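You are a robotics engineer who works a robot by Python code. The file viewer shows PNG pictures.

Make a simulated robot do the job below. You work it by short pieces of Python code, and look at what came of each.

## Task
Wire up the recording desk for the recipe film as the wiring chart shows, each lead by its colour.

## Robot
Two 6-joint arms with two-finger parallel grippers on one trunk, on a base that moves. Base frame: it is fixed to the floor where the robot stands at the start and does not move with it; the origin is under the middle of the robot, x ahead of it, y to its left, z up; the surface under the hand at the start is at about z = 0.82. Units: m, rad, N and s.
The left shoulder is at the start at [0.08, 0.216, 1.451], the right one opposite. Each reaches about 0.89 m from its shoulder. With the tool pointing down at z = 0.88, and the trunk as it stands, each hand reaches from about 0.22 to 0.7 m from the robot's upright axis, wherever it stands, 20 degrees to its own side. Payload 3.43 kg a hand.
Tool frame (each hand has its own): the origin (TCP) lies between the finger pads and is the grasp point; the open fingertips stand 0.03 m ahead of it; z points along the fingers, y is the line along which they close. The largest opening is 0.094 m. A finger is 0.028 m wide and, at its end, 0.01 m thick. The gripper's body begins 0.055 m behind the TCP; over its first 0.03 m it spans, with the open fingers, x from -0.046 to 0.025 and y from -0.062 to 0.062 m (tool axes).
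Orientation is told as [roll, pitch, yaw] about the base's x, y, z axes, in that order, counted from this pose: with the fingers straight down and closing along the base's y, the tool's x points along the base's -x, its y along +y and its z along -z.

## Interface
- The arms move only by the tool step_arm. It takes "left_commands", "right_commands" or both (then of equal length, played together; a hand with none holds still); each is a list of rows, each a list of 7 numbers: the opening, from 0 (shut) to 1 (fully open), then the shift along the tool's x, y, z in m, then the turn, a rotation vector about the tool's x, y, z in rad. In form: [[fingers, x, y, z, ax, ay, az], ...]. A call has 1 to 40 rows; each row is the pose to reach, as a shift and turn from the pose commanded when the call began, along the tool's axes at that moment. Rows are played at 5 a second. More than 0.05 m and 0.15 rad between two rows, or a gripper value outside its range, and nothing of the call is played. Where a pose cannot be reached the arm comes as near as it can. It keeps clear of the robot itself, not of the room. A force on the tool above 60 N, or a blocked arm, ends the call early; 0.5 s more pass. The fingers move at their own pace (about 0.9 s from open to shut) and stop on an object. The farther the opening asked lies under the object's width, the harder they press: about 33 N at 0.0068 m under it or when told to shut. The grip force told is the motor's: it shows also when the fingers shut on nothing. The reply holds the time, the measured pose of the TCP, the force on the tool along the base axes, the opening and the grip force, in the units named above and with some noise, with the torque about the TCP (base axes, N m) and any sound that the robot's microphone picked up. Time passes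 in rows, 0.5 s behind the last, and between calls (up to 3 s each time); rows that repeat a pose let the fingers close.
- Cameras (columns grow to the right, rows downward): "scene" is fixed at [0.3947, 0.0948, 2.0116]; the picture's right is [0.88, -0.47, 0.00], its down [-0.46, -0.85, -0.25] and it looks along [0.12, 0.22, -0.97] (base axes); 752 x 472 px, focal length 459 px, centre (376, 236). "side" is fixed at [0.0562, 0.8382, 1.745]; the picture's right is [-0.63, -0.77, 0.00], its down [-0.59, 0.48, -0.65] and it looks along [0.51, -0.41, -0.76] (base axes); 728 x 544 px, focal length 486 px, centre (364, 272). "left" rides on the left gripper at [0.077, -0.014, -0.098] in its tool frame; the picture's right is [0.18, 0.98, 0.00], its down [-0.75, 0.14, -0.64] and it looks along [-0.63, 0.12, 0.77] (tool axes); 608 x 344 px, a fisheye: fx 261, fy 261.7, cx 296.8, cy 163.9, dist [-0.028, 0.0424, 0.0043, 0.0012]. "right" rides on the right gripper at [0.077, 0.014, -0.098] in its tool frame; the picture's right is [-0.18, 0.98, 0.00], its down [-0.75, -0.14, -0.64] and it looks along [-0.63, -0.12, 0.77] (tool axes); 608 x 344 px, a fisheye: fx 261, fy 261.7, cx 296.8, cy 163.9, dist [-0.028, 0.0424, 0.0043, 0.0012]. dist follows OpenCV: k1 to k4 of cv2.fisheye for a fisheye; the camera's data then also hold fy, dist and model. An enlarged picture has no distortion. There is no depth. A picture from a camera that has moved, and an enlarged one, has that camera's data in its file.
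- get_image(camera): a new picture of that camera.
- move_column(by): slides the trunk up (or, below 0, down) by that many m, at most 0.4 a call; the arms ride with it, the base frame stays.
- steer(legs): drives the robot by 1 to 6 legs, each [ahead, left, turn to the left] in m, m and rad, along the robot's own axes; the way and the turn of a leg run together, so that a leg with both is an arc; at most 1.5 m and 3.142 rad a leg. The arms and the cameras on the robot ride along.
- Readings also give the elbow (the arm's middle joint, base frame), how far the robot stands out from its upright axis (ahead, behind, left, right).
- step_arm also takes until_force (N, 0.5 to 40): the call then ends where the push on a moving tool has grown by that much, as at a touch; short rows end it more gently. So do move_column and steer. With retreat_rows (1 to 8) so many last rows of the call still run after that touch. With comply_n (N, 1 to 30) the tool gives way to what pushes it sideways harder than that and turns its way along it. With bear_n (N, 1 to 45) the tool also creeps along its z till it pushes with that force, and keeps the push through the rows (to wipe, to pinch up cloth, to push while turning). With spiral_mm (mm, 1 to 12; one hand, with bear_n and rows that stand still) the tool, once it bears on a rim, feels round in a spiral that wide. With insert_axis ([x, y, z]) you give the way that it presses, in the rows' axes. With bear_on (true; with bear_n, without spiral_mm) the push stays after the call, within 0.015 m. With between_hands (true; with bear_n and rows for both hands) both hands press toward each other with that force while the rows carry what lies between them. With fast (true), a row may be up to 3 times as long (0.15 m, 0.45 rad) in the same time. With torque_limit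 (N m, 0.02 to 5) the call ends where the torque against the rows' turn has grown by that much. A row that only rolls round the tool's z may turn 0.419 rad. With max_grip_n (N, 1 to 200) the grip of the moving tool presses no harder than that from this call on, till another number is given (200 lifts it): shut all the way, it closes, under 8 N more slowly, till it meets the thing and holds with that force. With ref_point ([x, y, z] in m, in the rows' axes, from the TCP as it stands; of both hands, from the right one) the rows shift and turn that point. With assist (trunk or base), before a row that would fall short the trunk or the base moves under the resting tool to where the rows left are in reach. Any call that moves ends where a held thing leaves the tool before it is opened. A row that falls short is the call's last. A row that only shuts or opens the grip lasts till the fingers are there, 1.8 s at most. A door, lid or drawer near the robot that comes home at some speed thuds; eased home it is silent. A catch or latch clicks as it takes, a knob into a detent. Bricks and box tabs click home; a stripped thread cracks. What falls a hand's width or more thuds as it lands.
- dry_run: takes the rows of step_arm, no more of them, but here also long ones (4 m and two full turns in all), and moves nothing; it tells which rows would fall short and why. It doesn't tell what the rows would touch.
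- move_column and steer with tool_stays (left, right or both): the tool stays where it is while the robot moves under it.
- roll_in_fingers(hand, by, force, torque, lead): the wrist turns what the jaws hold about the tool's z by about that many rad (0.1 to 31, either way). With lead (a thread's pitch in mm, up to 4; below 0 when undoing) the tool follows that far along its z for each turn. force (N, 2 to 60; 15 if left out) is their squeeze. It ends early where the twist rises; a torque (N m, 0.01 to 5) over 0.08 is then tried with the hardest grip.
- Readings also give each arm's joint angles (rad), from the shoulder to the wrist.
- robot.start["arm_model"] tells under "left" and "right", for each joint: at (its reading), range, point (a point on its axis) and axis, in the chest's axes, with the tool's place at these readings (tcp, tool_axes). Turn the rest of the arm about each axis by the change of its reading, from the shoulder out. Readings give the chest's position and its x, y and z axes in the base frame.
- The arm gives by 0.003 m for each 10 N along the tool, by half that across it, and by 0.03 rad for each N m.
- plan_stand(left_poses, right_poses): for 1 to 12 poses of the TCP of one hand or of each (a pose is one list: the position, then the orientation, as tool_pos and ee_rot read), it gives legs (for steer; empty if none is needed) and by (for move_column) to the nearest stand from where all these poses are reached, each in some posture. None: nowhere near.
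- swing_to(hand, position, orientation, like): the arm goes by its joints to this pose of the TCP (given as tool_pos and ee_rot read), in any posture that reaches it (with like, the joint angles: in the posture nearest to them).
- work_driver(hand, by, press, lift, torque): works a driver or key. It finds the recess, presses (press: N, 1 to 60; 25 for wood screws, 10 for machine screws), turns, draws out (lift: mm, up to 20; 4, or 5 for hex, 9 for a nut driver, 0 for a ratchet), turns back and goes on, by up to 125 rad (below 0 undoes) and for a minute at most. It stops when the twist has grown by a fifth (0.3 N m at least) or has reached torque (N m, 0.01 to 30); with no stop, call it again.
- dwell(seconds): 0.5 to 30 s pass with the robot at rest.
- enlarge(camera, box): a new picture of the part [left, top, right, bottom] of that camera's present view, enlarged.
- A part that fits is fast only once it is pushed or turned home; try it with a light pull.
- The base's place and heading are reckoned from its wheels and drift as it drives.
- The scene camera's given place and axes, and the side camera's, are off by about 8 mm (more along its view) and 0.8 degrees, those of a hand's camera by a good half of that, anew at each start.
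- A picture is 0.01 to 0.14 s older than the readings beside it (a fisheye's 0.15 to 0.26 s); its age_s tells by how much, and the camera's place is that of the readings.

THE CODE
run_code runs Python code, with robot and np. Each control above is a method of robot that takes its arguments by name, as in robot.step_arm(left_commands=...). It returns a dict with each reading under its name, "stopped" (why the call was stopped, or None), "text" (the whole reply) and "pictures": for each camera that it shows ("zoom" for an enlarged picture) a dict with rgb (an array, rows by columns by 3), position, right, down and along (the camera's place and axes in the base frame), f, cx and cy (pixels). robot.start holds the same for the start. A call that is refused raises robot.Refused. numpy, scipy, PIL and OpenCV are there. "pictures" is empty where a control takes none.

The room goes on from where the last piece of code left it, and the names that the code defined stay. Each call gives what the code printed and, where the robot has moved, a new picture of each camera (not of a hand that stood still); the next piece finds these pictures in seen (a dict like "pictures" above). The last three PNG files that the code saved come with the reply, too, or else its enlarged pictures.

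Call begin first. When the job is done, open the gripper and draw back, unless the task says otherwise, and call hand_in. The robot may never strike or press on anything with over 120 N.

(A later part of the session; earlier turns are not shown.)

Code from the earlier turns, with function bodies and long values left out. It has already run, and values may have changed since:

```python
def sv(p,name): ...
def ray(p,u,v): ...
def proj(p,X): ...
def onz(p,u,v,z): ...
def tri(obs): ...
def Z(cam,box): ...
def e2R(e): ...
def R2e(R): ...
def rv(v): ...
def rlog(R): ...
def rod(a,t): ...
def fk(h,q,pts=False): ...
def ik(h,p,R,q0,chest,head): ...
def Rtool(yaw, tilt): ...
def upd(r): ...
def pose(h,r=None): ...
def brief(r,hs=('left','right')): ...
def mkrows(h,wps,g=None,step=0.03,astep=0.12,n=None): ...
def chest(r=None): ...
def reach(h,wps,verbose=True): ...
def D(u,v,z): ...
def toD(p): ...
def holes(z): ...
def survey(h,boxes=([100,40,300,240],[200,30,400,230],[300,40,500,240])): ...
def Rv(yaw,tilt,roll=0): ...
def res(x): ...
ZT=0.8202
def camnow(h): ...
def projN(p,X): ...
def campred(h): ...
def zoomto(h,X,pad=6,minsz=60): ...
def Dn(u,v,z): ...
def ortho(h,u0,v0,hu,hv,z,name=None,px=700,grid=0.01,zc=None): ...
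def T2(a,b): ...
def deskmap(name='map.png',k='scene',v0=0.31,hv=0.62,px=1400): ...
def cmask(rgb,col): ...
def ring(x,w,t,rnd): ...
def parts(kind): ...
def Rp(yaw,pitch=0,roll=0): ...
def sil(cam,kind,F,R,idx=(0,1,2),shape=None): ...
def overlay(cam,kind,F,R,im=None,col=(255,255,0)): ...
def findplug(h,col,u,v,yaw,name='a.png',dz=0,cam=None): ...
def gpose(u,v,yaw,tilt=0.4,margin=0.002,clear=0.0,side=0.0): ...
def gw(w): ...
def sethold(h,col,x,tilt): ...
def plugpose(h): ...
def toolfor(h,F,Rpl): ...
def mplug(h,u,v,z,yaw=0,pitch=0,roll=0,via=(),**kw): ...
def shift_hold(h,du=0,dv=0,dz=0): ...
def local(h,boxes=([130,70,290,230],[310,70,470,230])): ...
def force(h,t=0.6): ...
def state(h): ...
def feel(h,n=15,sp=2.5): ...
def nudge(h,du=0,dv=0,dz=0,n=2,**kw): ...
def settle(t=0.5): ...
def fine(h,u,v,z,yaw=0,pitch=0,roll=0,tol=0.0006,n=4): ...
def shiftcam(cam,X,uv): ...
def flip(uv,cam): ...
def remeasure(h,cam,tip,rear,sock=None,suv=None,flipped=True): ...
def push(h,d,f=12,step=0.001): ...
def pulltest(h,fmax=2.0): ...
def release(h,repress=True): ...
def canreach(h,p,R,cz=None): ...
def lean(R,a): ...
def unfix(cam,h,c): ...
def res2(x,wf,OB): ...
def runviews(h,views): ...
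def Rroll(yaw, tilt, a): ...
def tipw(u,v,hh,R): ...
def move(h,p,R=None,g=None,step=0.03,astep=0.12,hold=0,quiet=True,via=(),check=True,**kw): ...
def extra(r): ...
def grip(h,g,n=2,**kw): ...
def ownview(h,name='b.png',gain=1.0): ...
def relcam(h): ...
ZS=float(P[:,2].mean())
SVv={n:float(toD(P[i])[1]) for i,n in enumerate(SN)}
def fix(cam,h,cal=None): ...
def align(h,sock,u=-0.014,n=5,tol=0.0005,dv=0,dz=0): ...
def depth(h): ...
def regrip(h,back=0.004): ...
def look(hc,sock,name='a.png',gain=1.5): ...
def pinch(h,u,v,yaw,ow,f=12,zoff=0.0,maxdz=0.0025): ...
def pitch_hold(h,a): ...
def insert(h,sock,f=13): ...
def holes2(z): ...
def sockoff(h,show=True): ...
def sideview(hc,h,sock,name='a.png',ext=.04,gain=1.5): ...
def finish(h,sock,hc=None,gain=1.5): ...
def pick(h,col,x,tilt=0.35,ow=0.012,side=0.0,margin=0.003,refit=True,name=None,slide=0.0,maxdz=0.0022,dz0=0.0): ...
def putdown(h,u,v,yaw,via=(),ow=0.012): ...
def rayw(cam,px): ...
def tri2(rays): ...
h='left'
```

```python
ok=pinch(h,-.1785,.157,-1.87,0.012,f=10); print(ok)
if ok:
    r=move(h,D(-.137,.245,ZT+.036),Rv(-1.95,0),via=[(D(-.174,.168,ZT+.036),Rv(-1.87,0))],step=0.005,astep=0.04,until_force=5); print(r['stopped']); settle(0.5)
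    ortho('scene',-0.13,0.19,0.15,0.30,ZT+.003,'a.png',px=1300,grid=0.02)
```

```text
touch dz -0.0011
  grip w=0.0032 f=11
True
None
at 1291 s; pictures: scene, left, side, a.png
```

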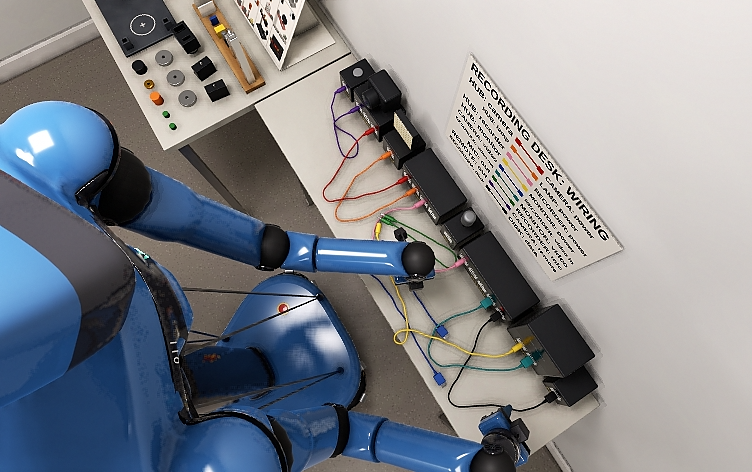

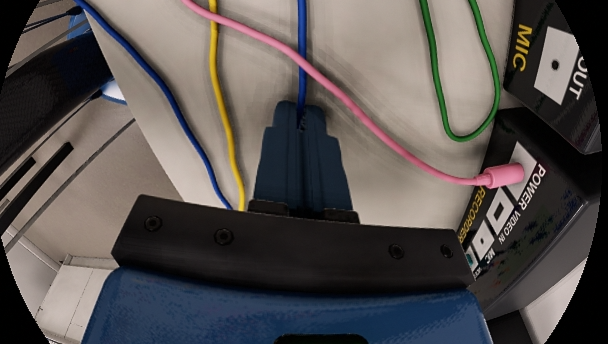

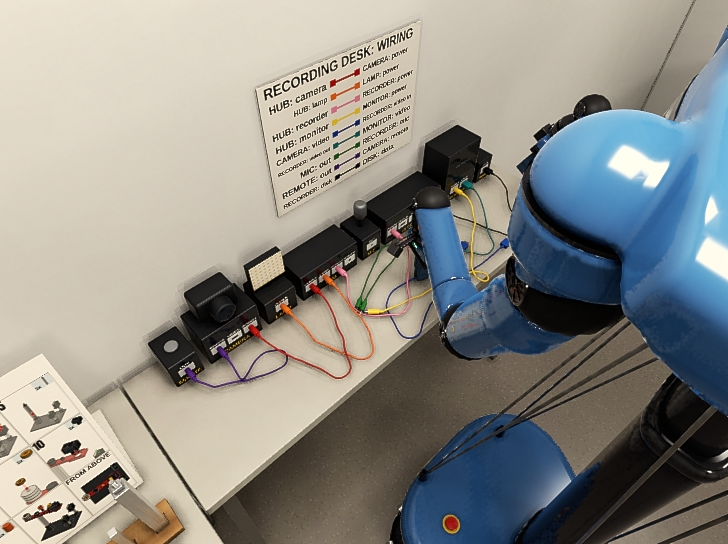

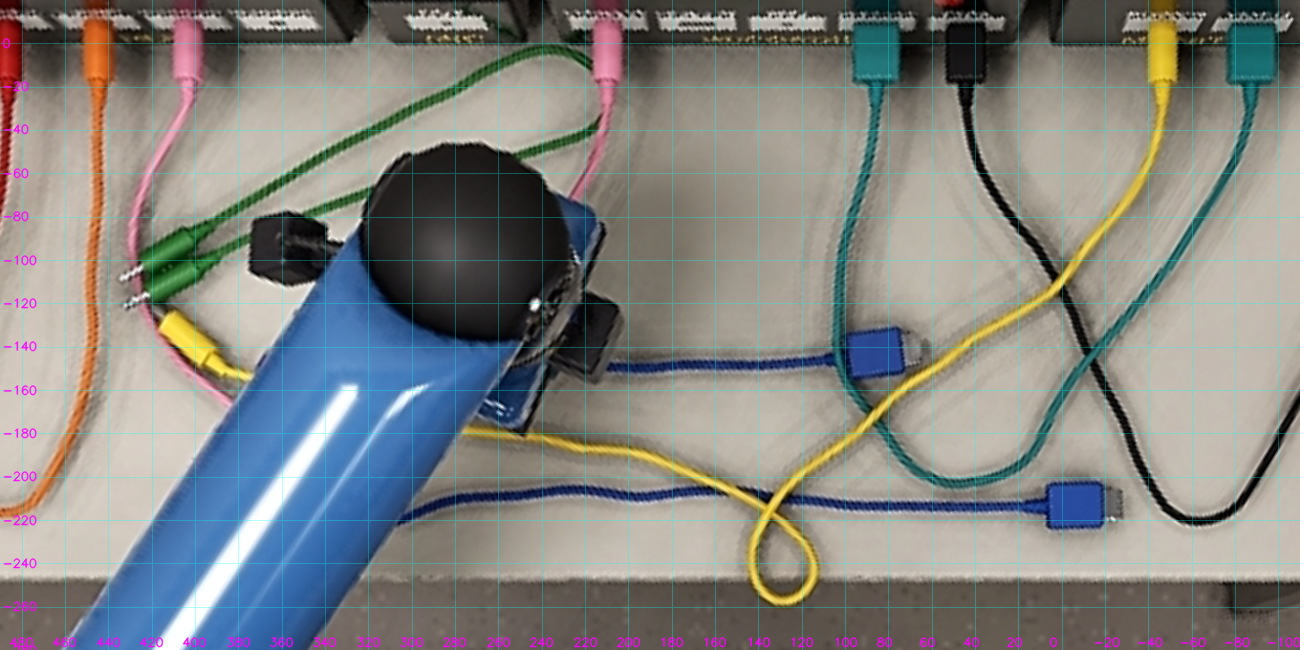

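```python
grip(h,gw(.014),2,max_grip_n=200)
p,R=pose(h); move(h,p+[0,0,0.035],R,step=0.008)
move(h,D(-.148,.15,.895),Rv(-1.57,0.25),hold=2); settle(0.6)
ortho('left',-0.14,0.14,0.07,0.11,ZT+.002,'a.png',px=900)
sv(Z('left',[200,0,420,170]),'b.png')
```

```text
grip w=0.0135 f=0
at 1295 s; pictures: scene, left, side, a.png, b.png
```

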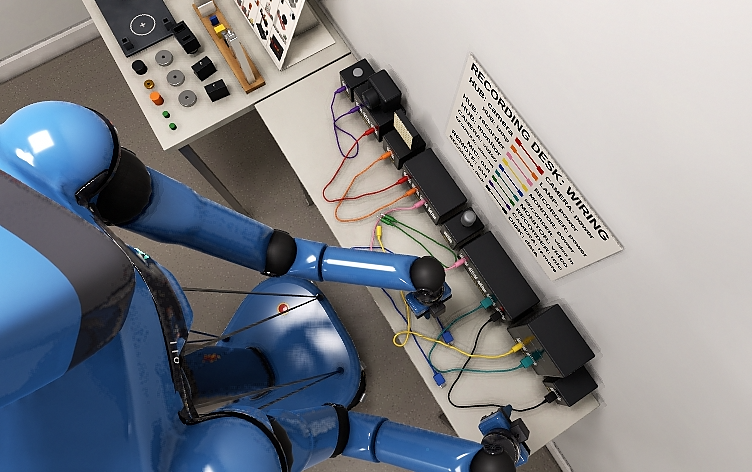

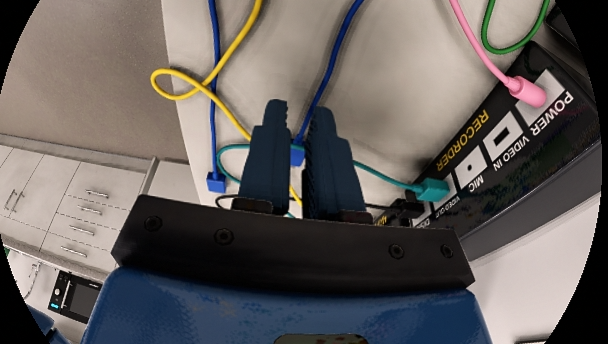

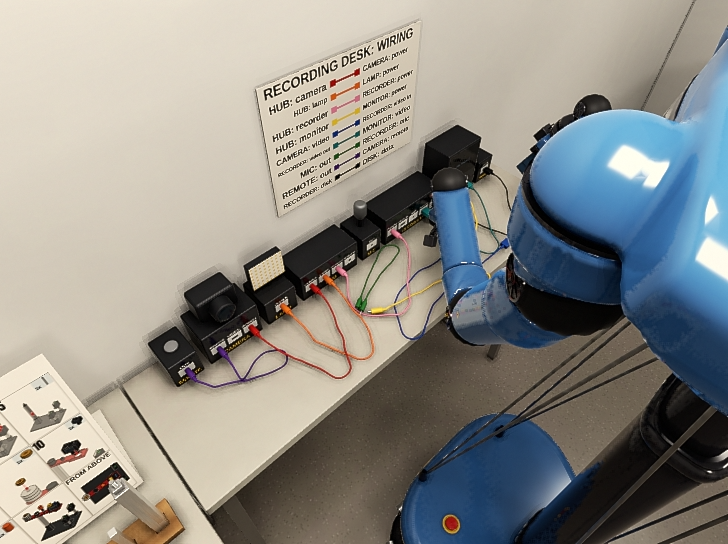

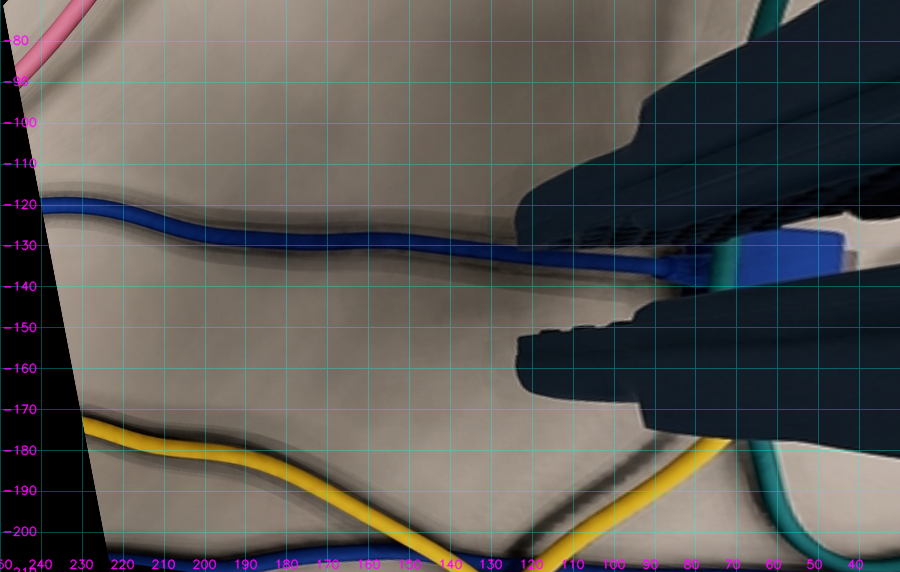

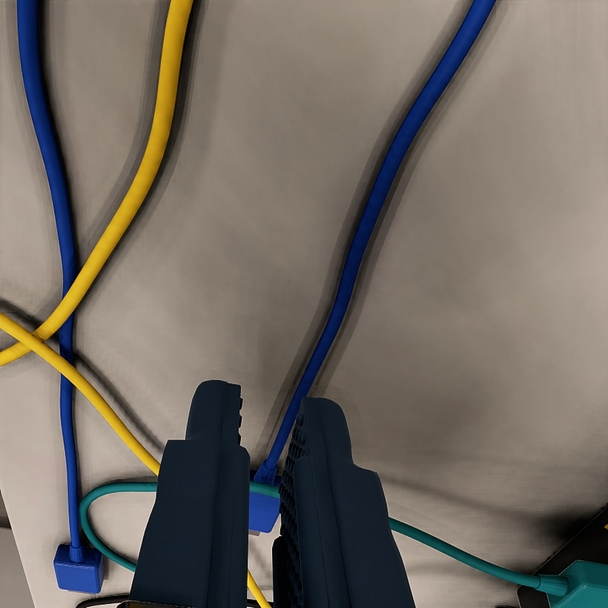

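```python
ok=pinch(h,-.1325,.125,-1.65,0.016,f=12); print(ok)
if ok:
    r=move(h,D(-.095,.20,ZT+.033),Rv(-1.7,0),via=[(D(-.105,.15,ZT+.033),Rv(-1.7,0))],step=0.004,astep=0.04,until_force=3.5); print(r['stopped']); settle(0.5)
    print(force(h))
    ortho('scene',-0.13,0.10,0.13,0.18,ZT+.003,'a.png',px=900,grid=0.02)
```

```text
touch dz -0.0013
  grip w=0.0032 f=14
True
stopped in row 2 (left hand): the force on the tool changed by as much as was asked; the commanded pose now lies on the row's line, as far along as the tool got
[-0.245   0.8185  0.5   ]
at 1304 s; pictures: scene, left, side, a.png
```

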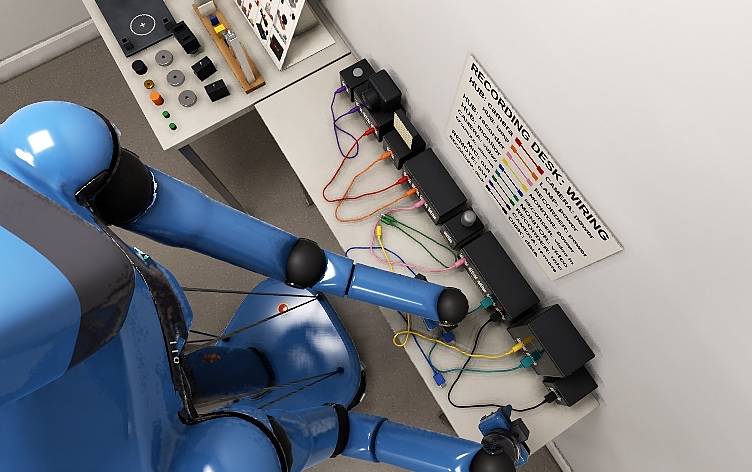

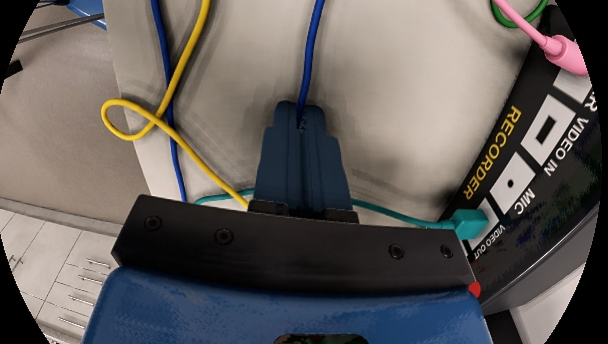

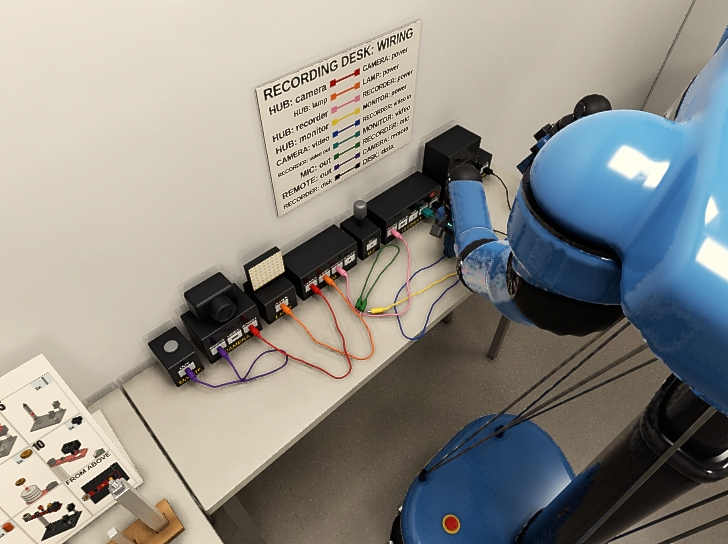

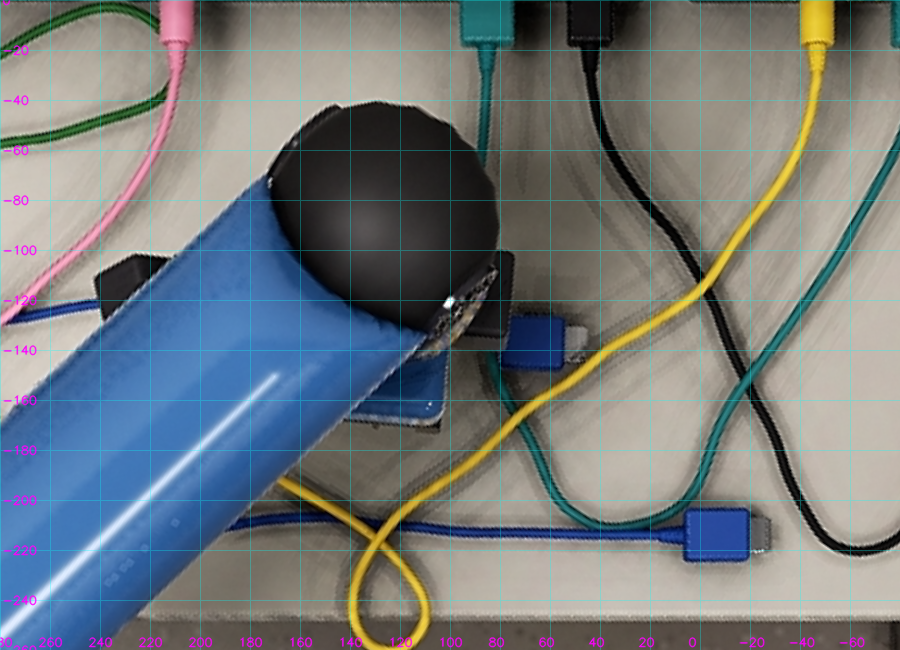

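```python
r=move(h,D(-.095,.20,ZT+.034),Rv(-1.7,0),via=[(D(-.105,.15,ZT+.034),Rv(-1.7,0))],step=0.004,astep=0.04,until_force=4); print(r['stopped']); settle(0.5)
print(force(h),toD(pose(h)[0]))
ortho('scene',-0.13,0.10,0.13,0.18,ZT+.003,'a.png',px=900,grid=0.02)
```

```text
None
[ 0.2382 -0.9183  0.1   ] [-0.0954  0.2     0.8534]
at 1311 s; pictures: scene, left, side, a.png
```

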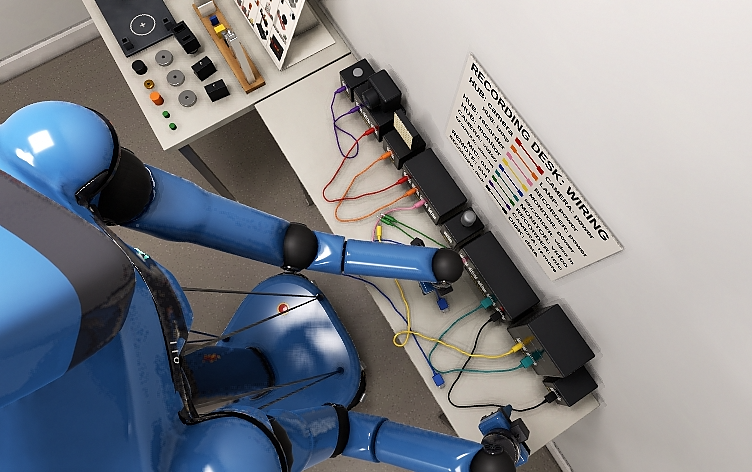

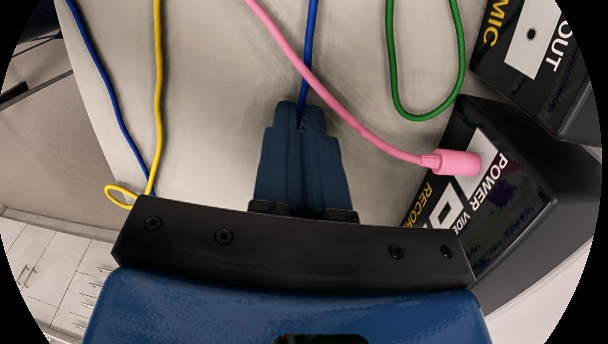

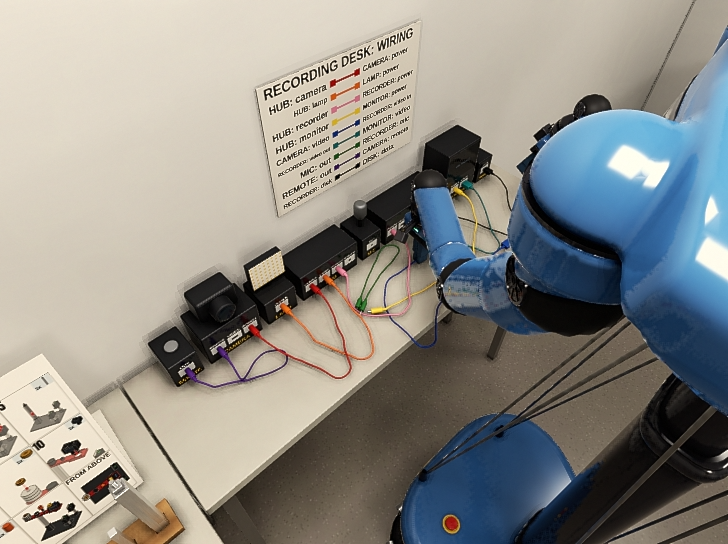

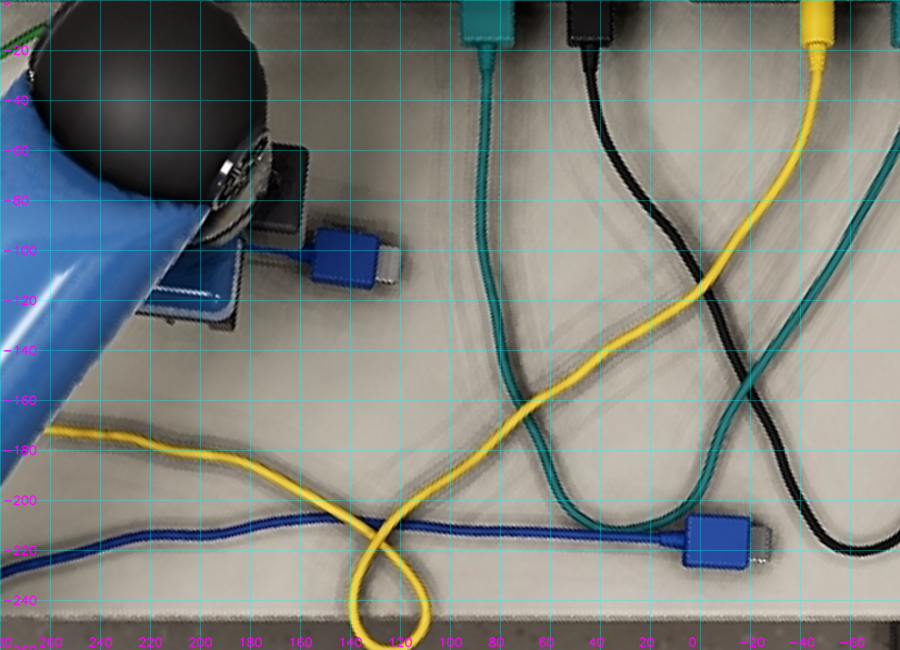

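```python
grip(h,gw(.014),2,max_grip_n=200)
p,R=pose(h); move(h,p+[0,0,0.035],R,step=0.008)
p,R=gpose(-.104,.129,-1.7,0.33)
move(h,p+[0,0,0.045],R,g=gw(.032),hold=2); settle(0.6)
ortho('left',-0.11,0.15,0.07,0.09,ZT+.005,'b.png',px=700)
x=findplug(h,'blue',-.104,.129,-1.7,name='a.png')
```

```text
grip w=0.0145 f=0
plug blue u,v,yaw [-0.1026  0.1305 -1.7367] fill 0.949
at 1315 s; pictures: scene, left, side, b.png, a.png
```

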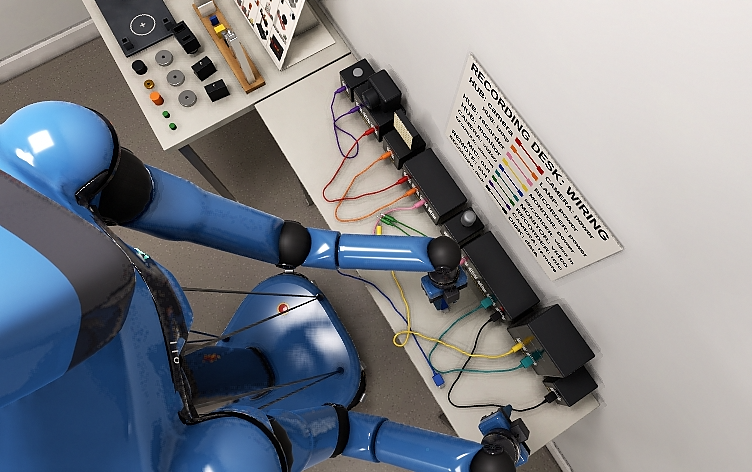

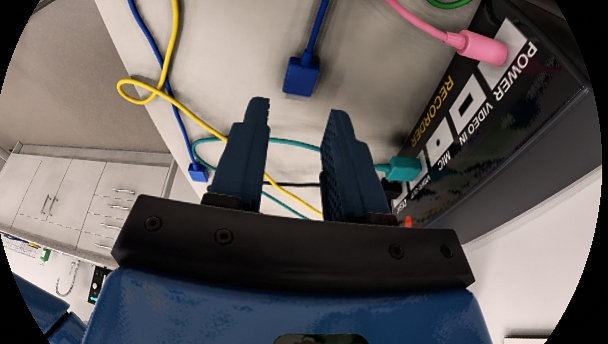

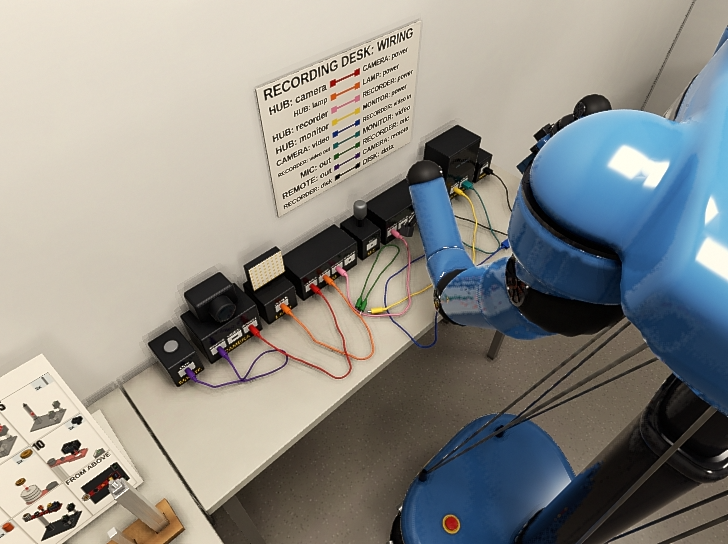

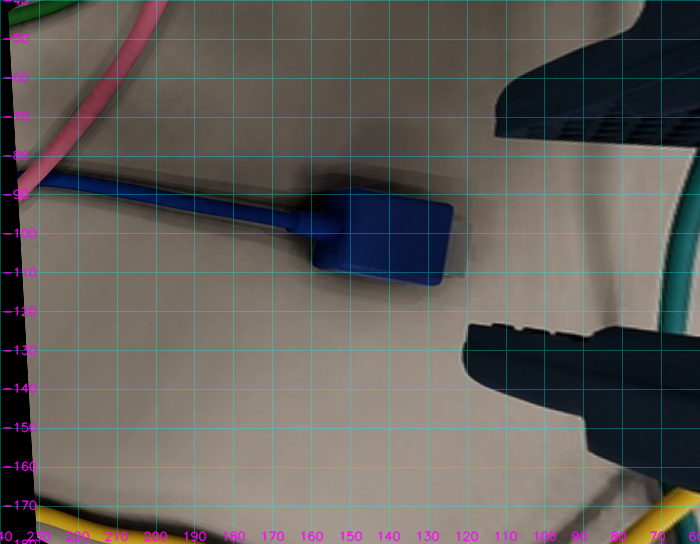

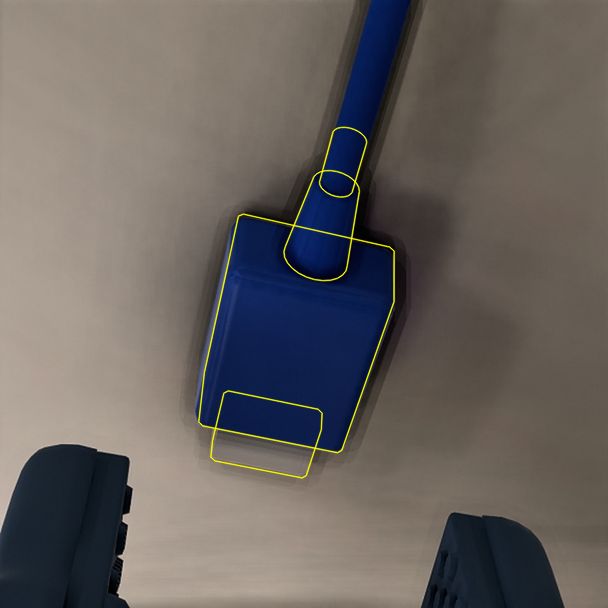

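```python
x=pick(h,'blue',x,tilt=0.33,ow=0.012,margin=0.003,name='a.png')
p,R=pose(h); move(h,p+[0,0,0.025],R,step=0.008,hold=1)
v=SVv['recVI']
wp=[(-.09,.125,.87,-0.9),(-.06,.15,.875,-0.2),(-.04,v,ZS+.008,0)]
print(reach(h,[toolfor(h,D(*w[:3]),Rp(w[3])) for w in wp])[0])
mplug(h,*wp[-1],via=wp[:-1],step=0.01,astep=0.07)
tgt=(D(-.095,v-.165,.94),Rv(1.25,.7)); via=[(D(-.12,v-.22,.98),Rv(1.0,.7))]
print(reach('right',via+[tgt])[0])
move('right',*tgt,via=via,g=1.0,step=0.02,astep=0.1)
align(h,'recVI',u=-0.018,n=2)
ownview(h,'b.png',2.0); sideview('right',h,'recVI','c.png',ext=.03)
```

```text
plug blue u,v,yaw [-0.1035  0.1289 -1.7402] fill 0.940
touch dz -0.0002
  grip w=0.0197 f=33
hold [-0.0155  0.      0.0336]
(np.float64(8.883734617292544e-06), np.float64(0.5563026082856497))
(np.float64(1.0343256652399136e-05), np.float64(0.07082452263006744))
  sockoff mm [-0.9 -1.2  0.6] ['recM', 'hubM', 'mic'] res 0.3
  align err [ 0.5  2.6 -1.1]
  align err [0.4 0.9 0.4]
  anchored on recVI
  px/mm 6.9
at 1335 s; pictures: scene, right, left, side, a.png, b.png, c.png
```

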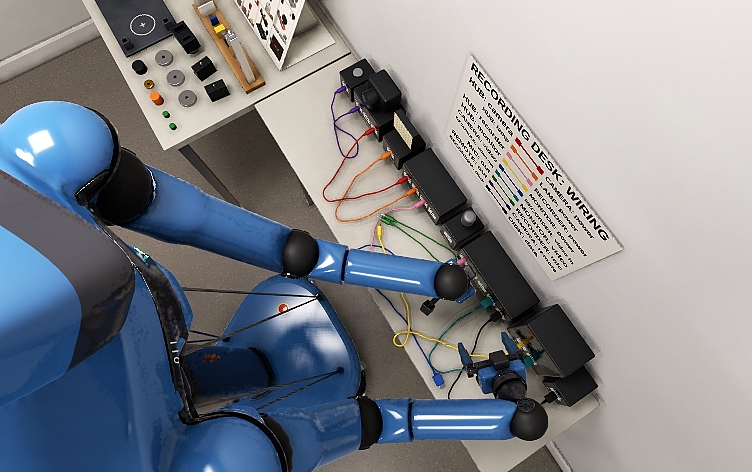

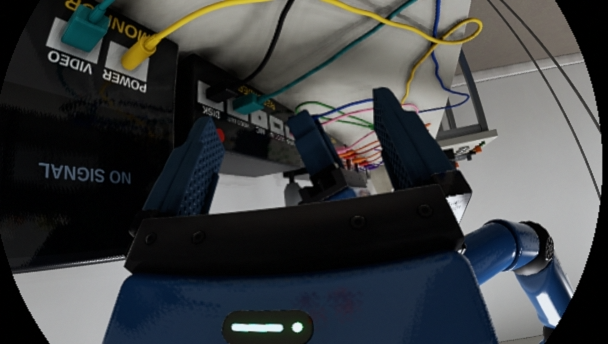

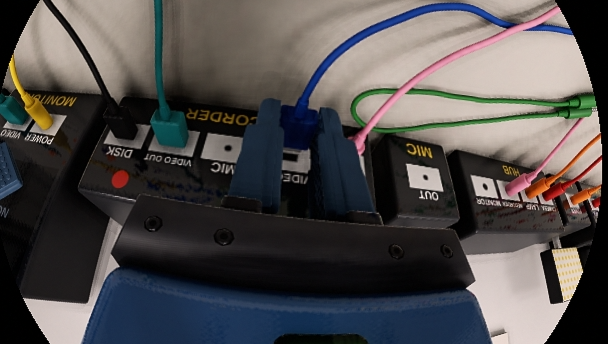

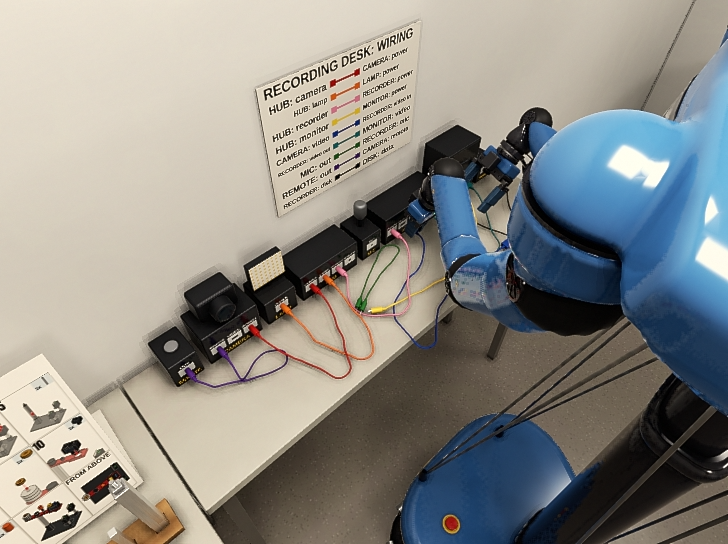

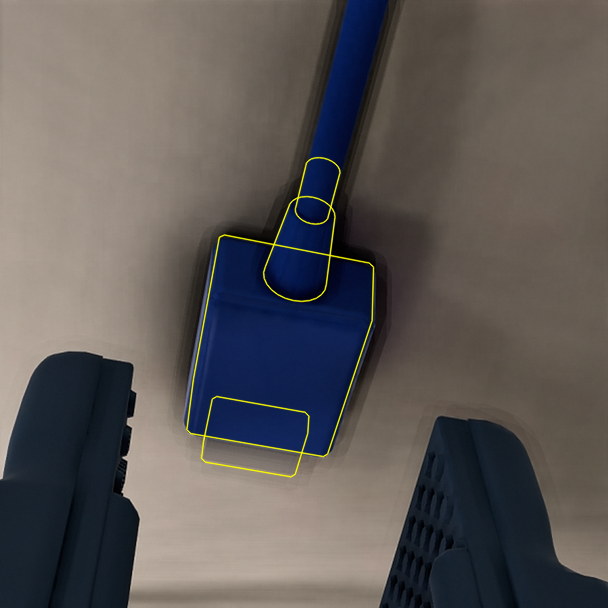

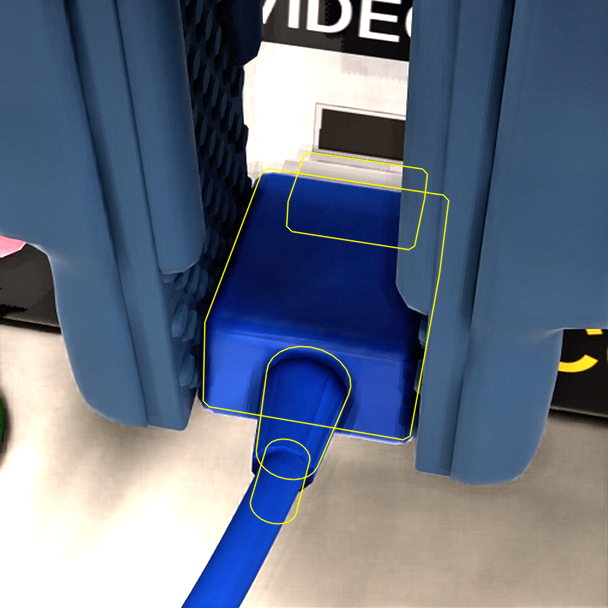

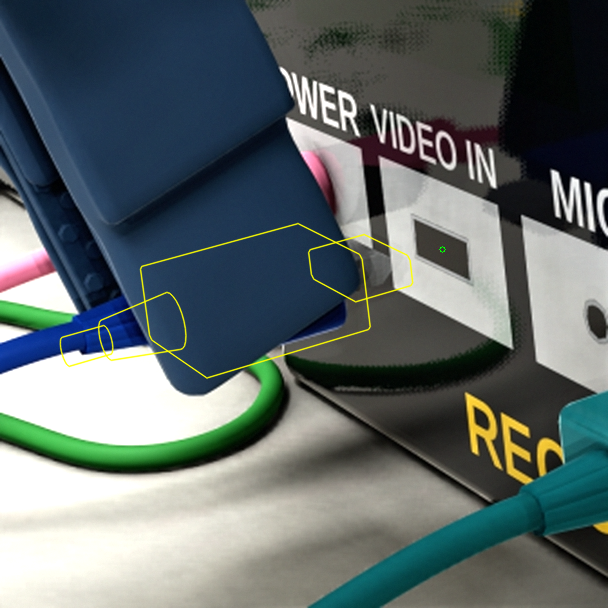

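```python
shift_hold(h,-0.001,0,0.0005)
finish(h,'recVI','right')
```

```text
sockoff mm [-1.2 -1.3  0.8] ['recM', 'hubM', 'mic'] res 0.4
  align err [-0.7  0.9 -1.7]
  align err [0.6 0.2 0.1]
  >> stopped in row 12 (left hand): the force on the tool changed by as much as was asked; the commanded pose now l
  plug u=-4.3 mm F [-1.5  0.4 -2.4] w 0.0197
  >> heard: snap
  >> stopped in row 14 (left hand): the force on the tool changed by as much as was asked; the commanded pose now l
  plug u=1.5 mm F [-3.5 -0.5 -2. ] w 0.0197
snap True
  plug [  1.  168.2 858.6] F [-4.3  0.3 -2.1] w 0.0197
  pull: F [ 4.7 -0.2 -1.6] moved mm -0.1
holds True
  >> stopped in row 6 (left hand): the force on the tool changed by as much as was asked; the commanded pose now li
  grip w=0.0276 f=0
at 1357 s; pictures: scene, left, side, a.png
```

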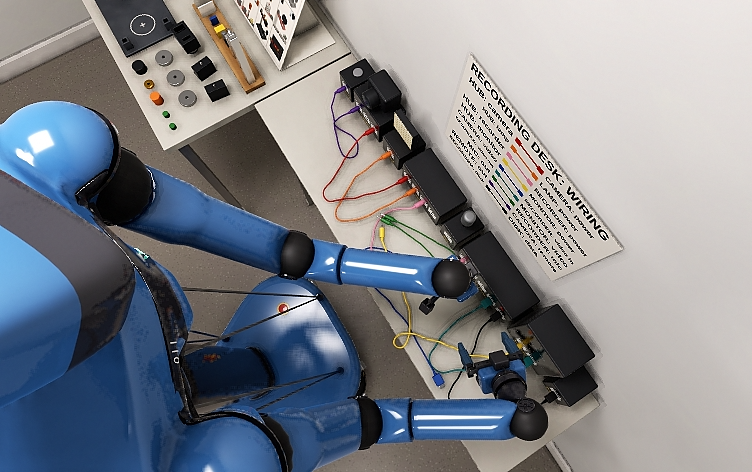

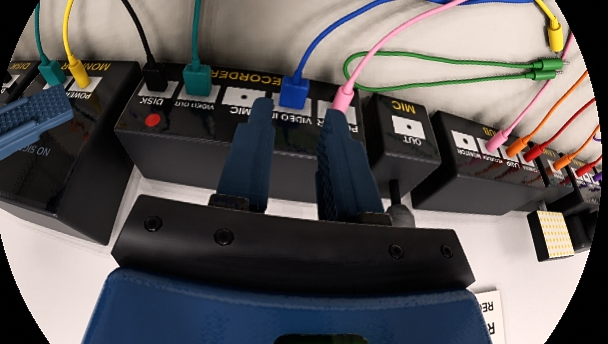

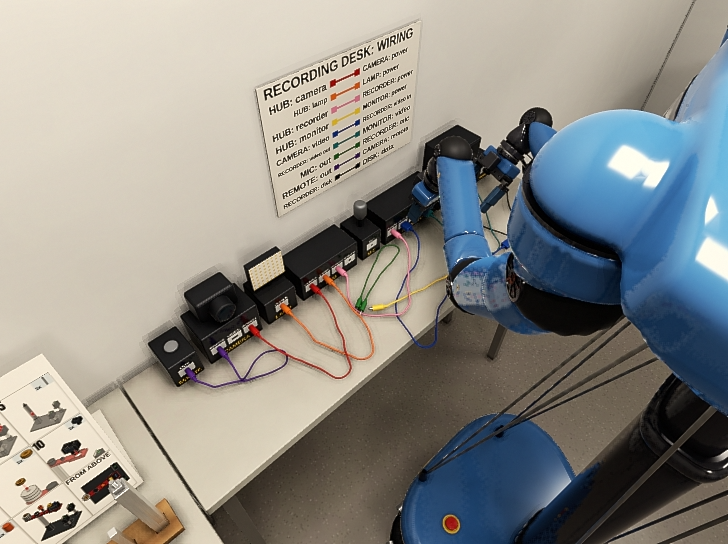

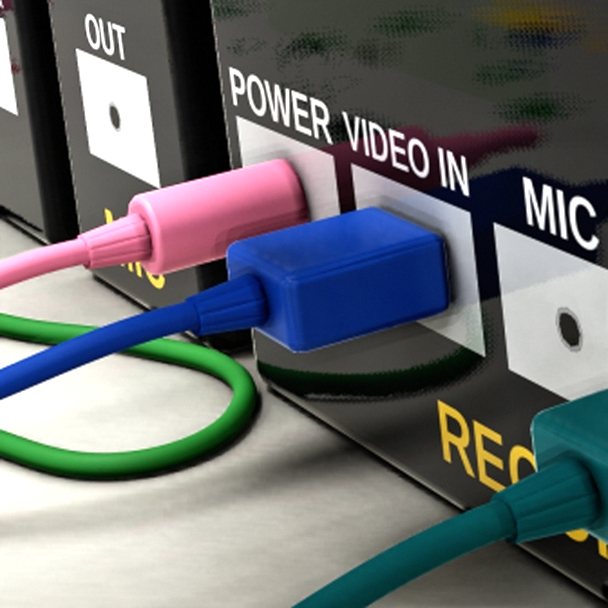

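```python
move('right',D(-.15,-.14,.99),Rv(0.3,.5),g=gw(0.03),step=0.02)
move('left',D(-.13,.62,1.03),Rv(-0.3,.6),via=[(D(-.10,.25,1.02),Rv(-0.2,.5))],g=gw(0.03),step=0.025,hold=2); settle(0.6)
ortho('scene',-0.15,0.19,0.16,0.30,ZT+.003,'a.png',px=1300,grid=0.02)
sv(Z('side',[340,200,540,360]),'b.png')
```

```text
at 1365 s; pictures: scene, right, left, side, a.png, b.png
```

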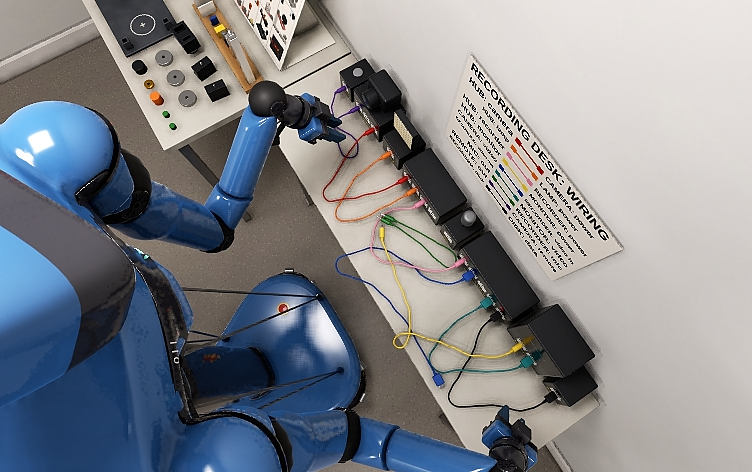

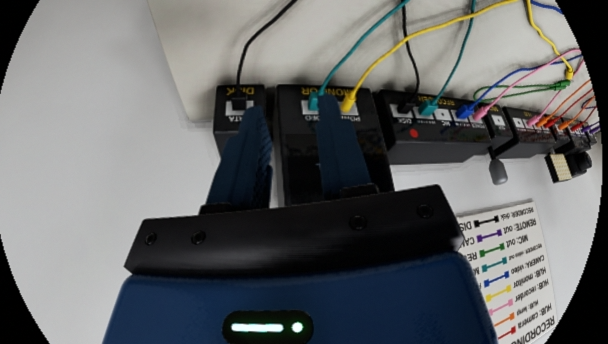

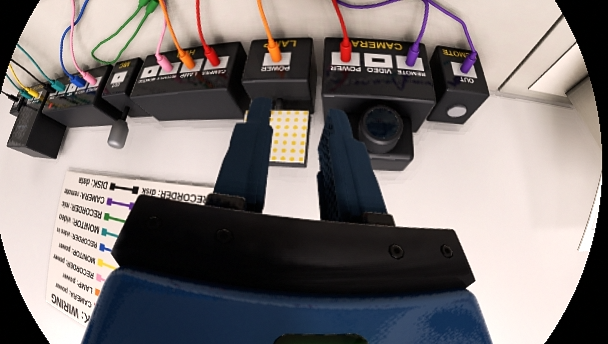

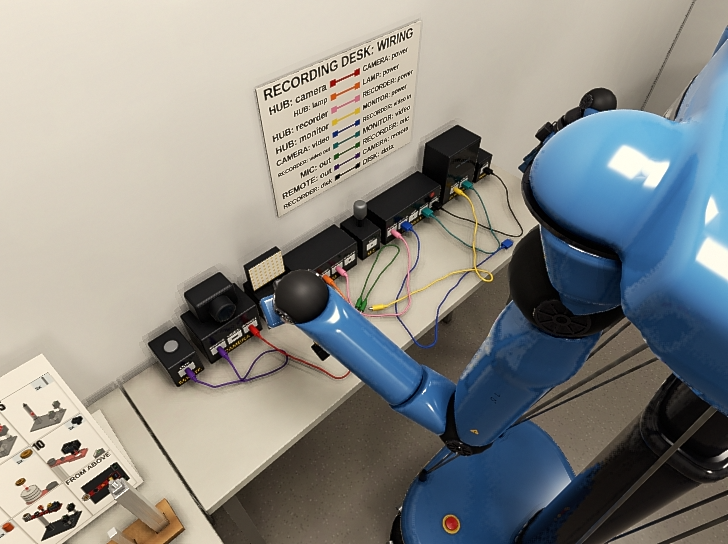

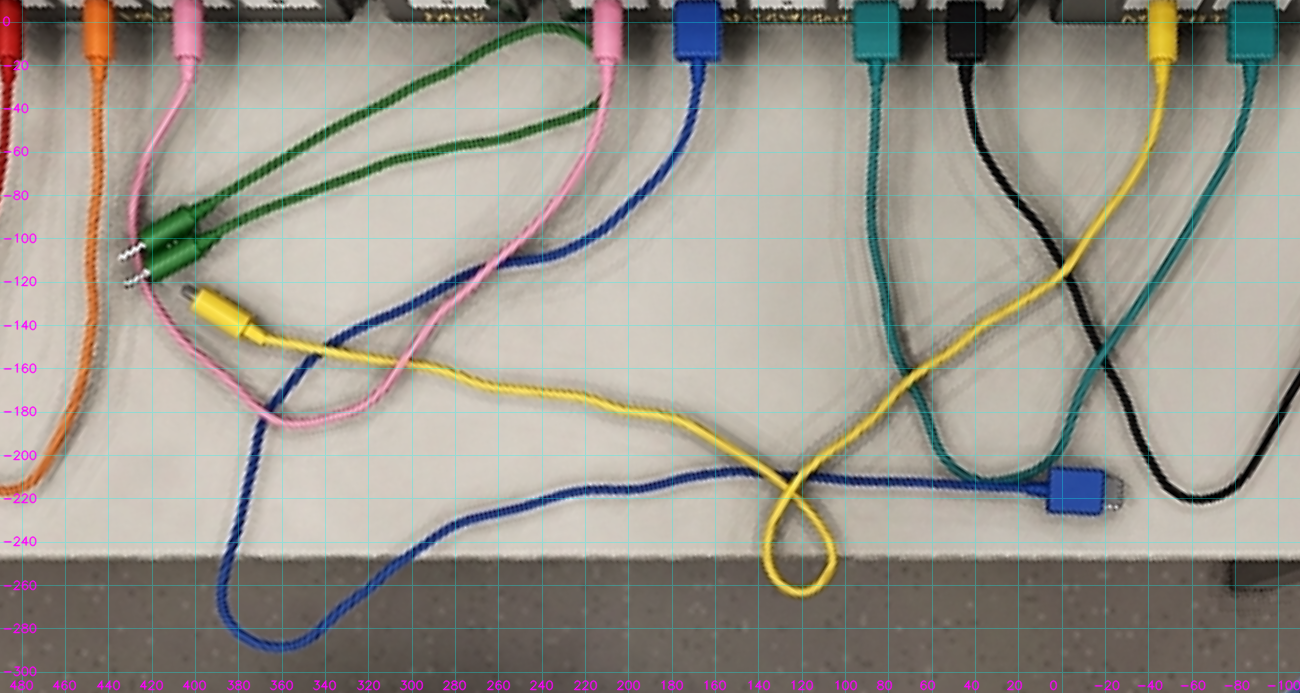

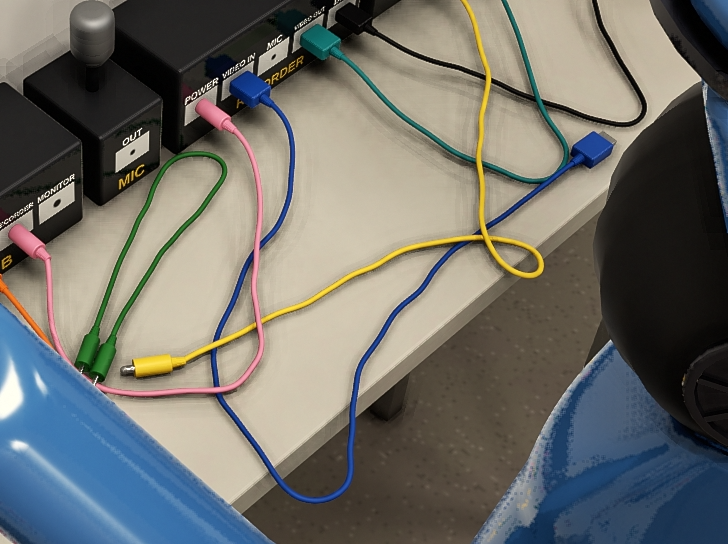

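```python
h='left'
move(h,D(-.072,.315,.895),lean(Rv(-1.3,0.0),0.1),via=[(D(-.11,.42,1.0),Rv(-0.9,.4))],g=gw(0.012),hold=2); settle(0.6)
ortho('left',-0.07,0.33,0.06,0.09,ZT+.002,'a.png',px=900)
```

```text
at 1368 s; pictures: scene, left, side, a.png
```

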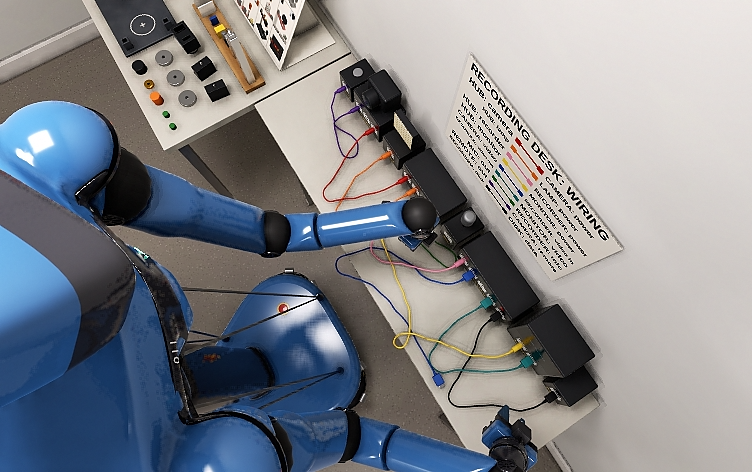

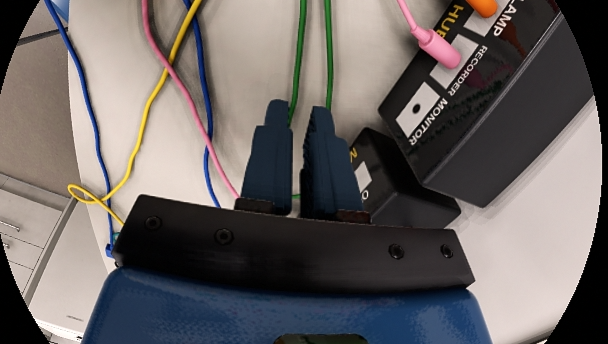

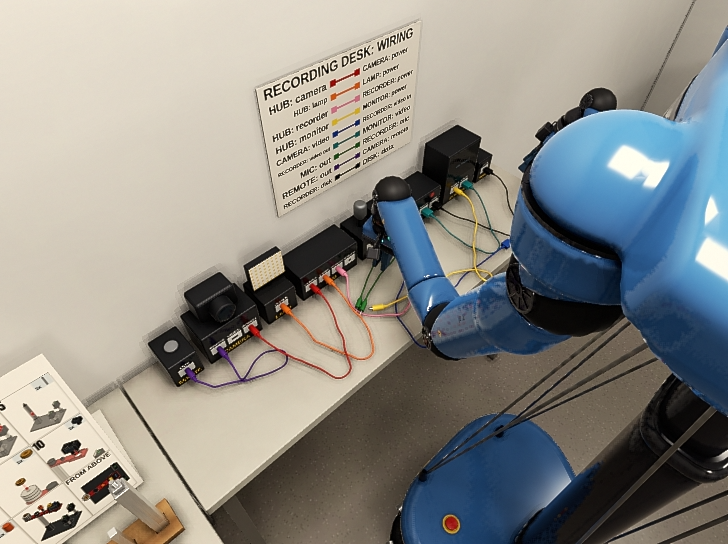

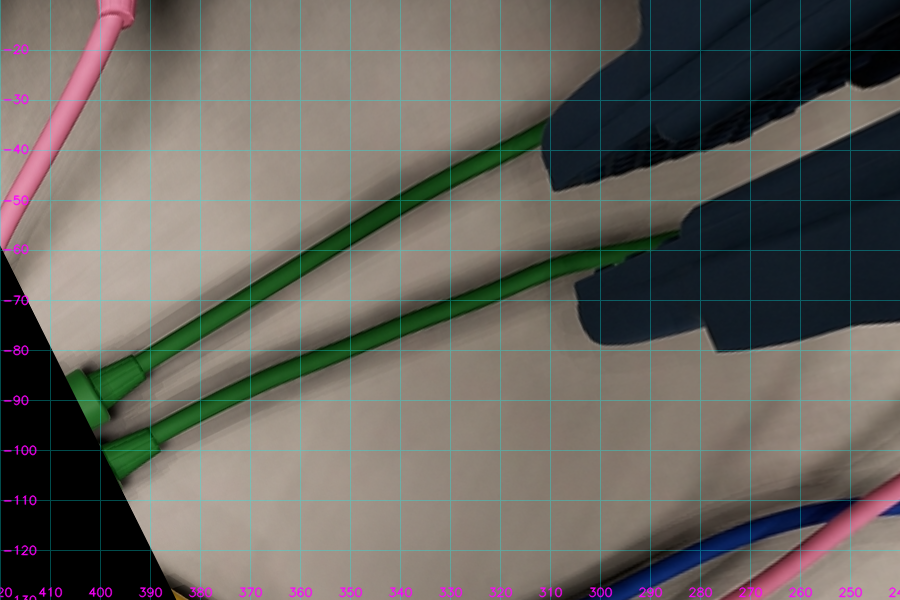

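```python
ok=pinch(h,-.0685,.325,-1.2,0.011,f=10); print(ok)
if ok:
    p,R=pose(h); move(h,p+[0,0,0.003],R,step=0.003)
    r=move(h,D(-.070,.258,ZT+.034),Rv(-1.15,0),step=0.004,astep=0.04,until_force=4); print(r['stopped']); settle(0.5)
    grip(h,gw(.011),2,max_grip_n=200)
    p,R=pose(h); move(h,p+[0,0,0.04],R,step=0.008)
    move(h,D(-.13,.60,1.03),Rv(-0.3,.6),via=[(D(-.11,.33,0.98),Rv(-0.9,.4))],g=gw(0.03),step=0.025,hold=2); settle(0.6)
    ortho('scene',-0.10,0.30,0.11,0.17,ZT+.003,'a.png',px=1000,grid=0.02)
```

```text
touch dz 0.0002
  grip w=0.0036 f=8
True
None
  grip w=0.0108 f=0
at 1386 s; pictures: scene, left, side, a.png
```

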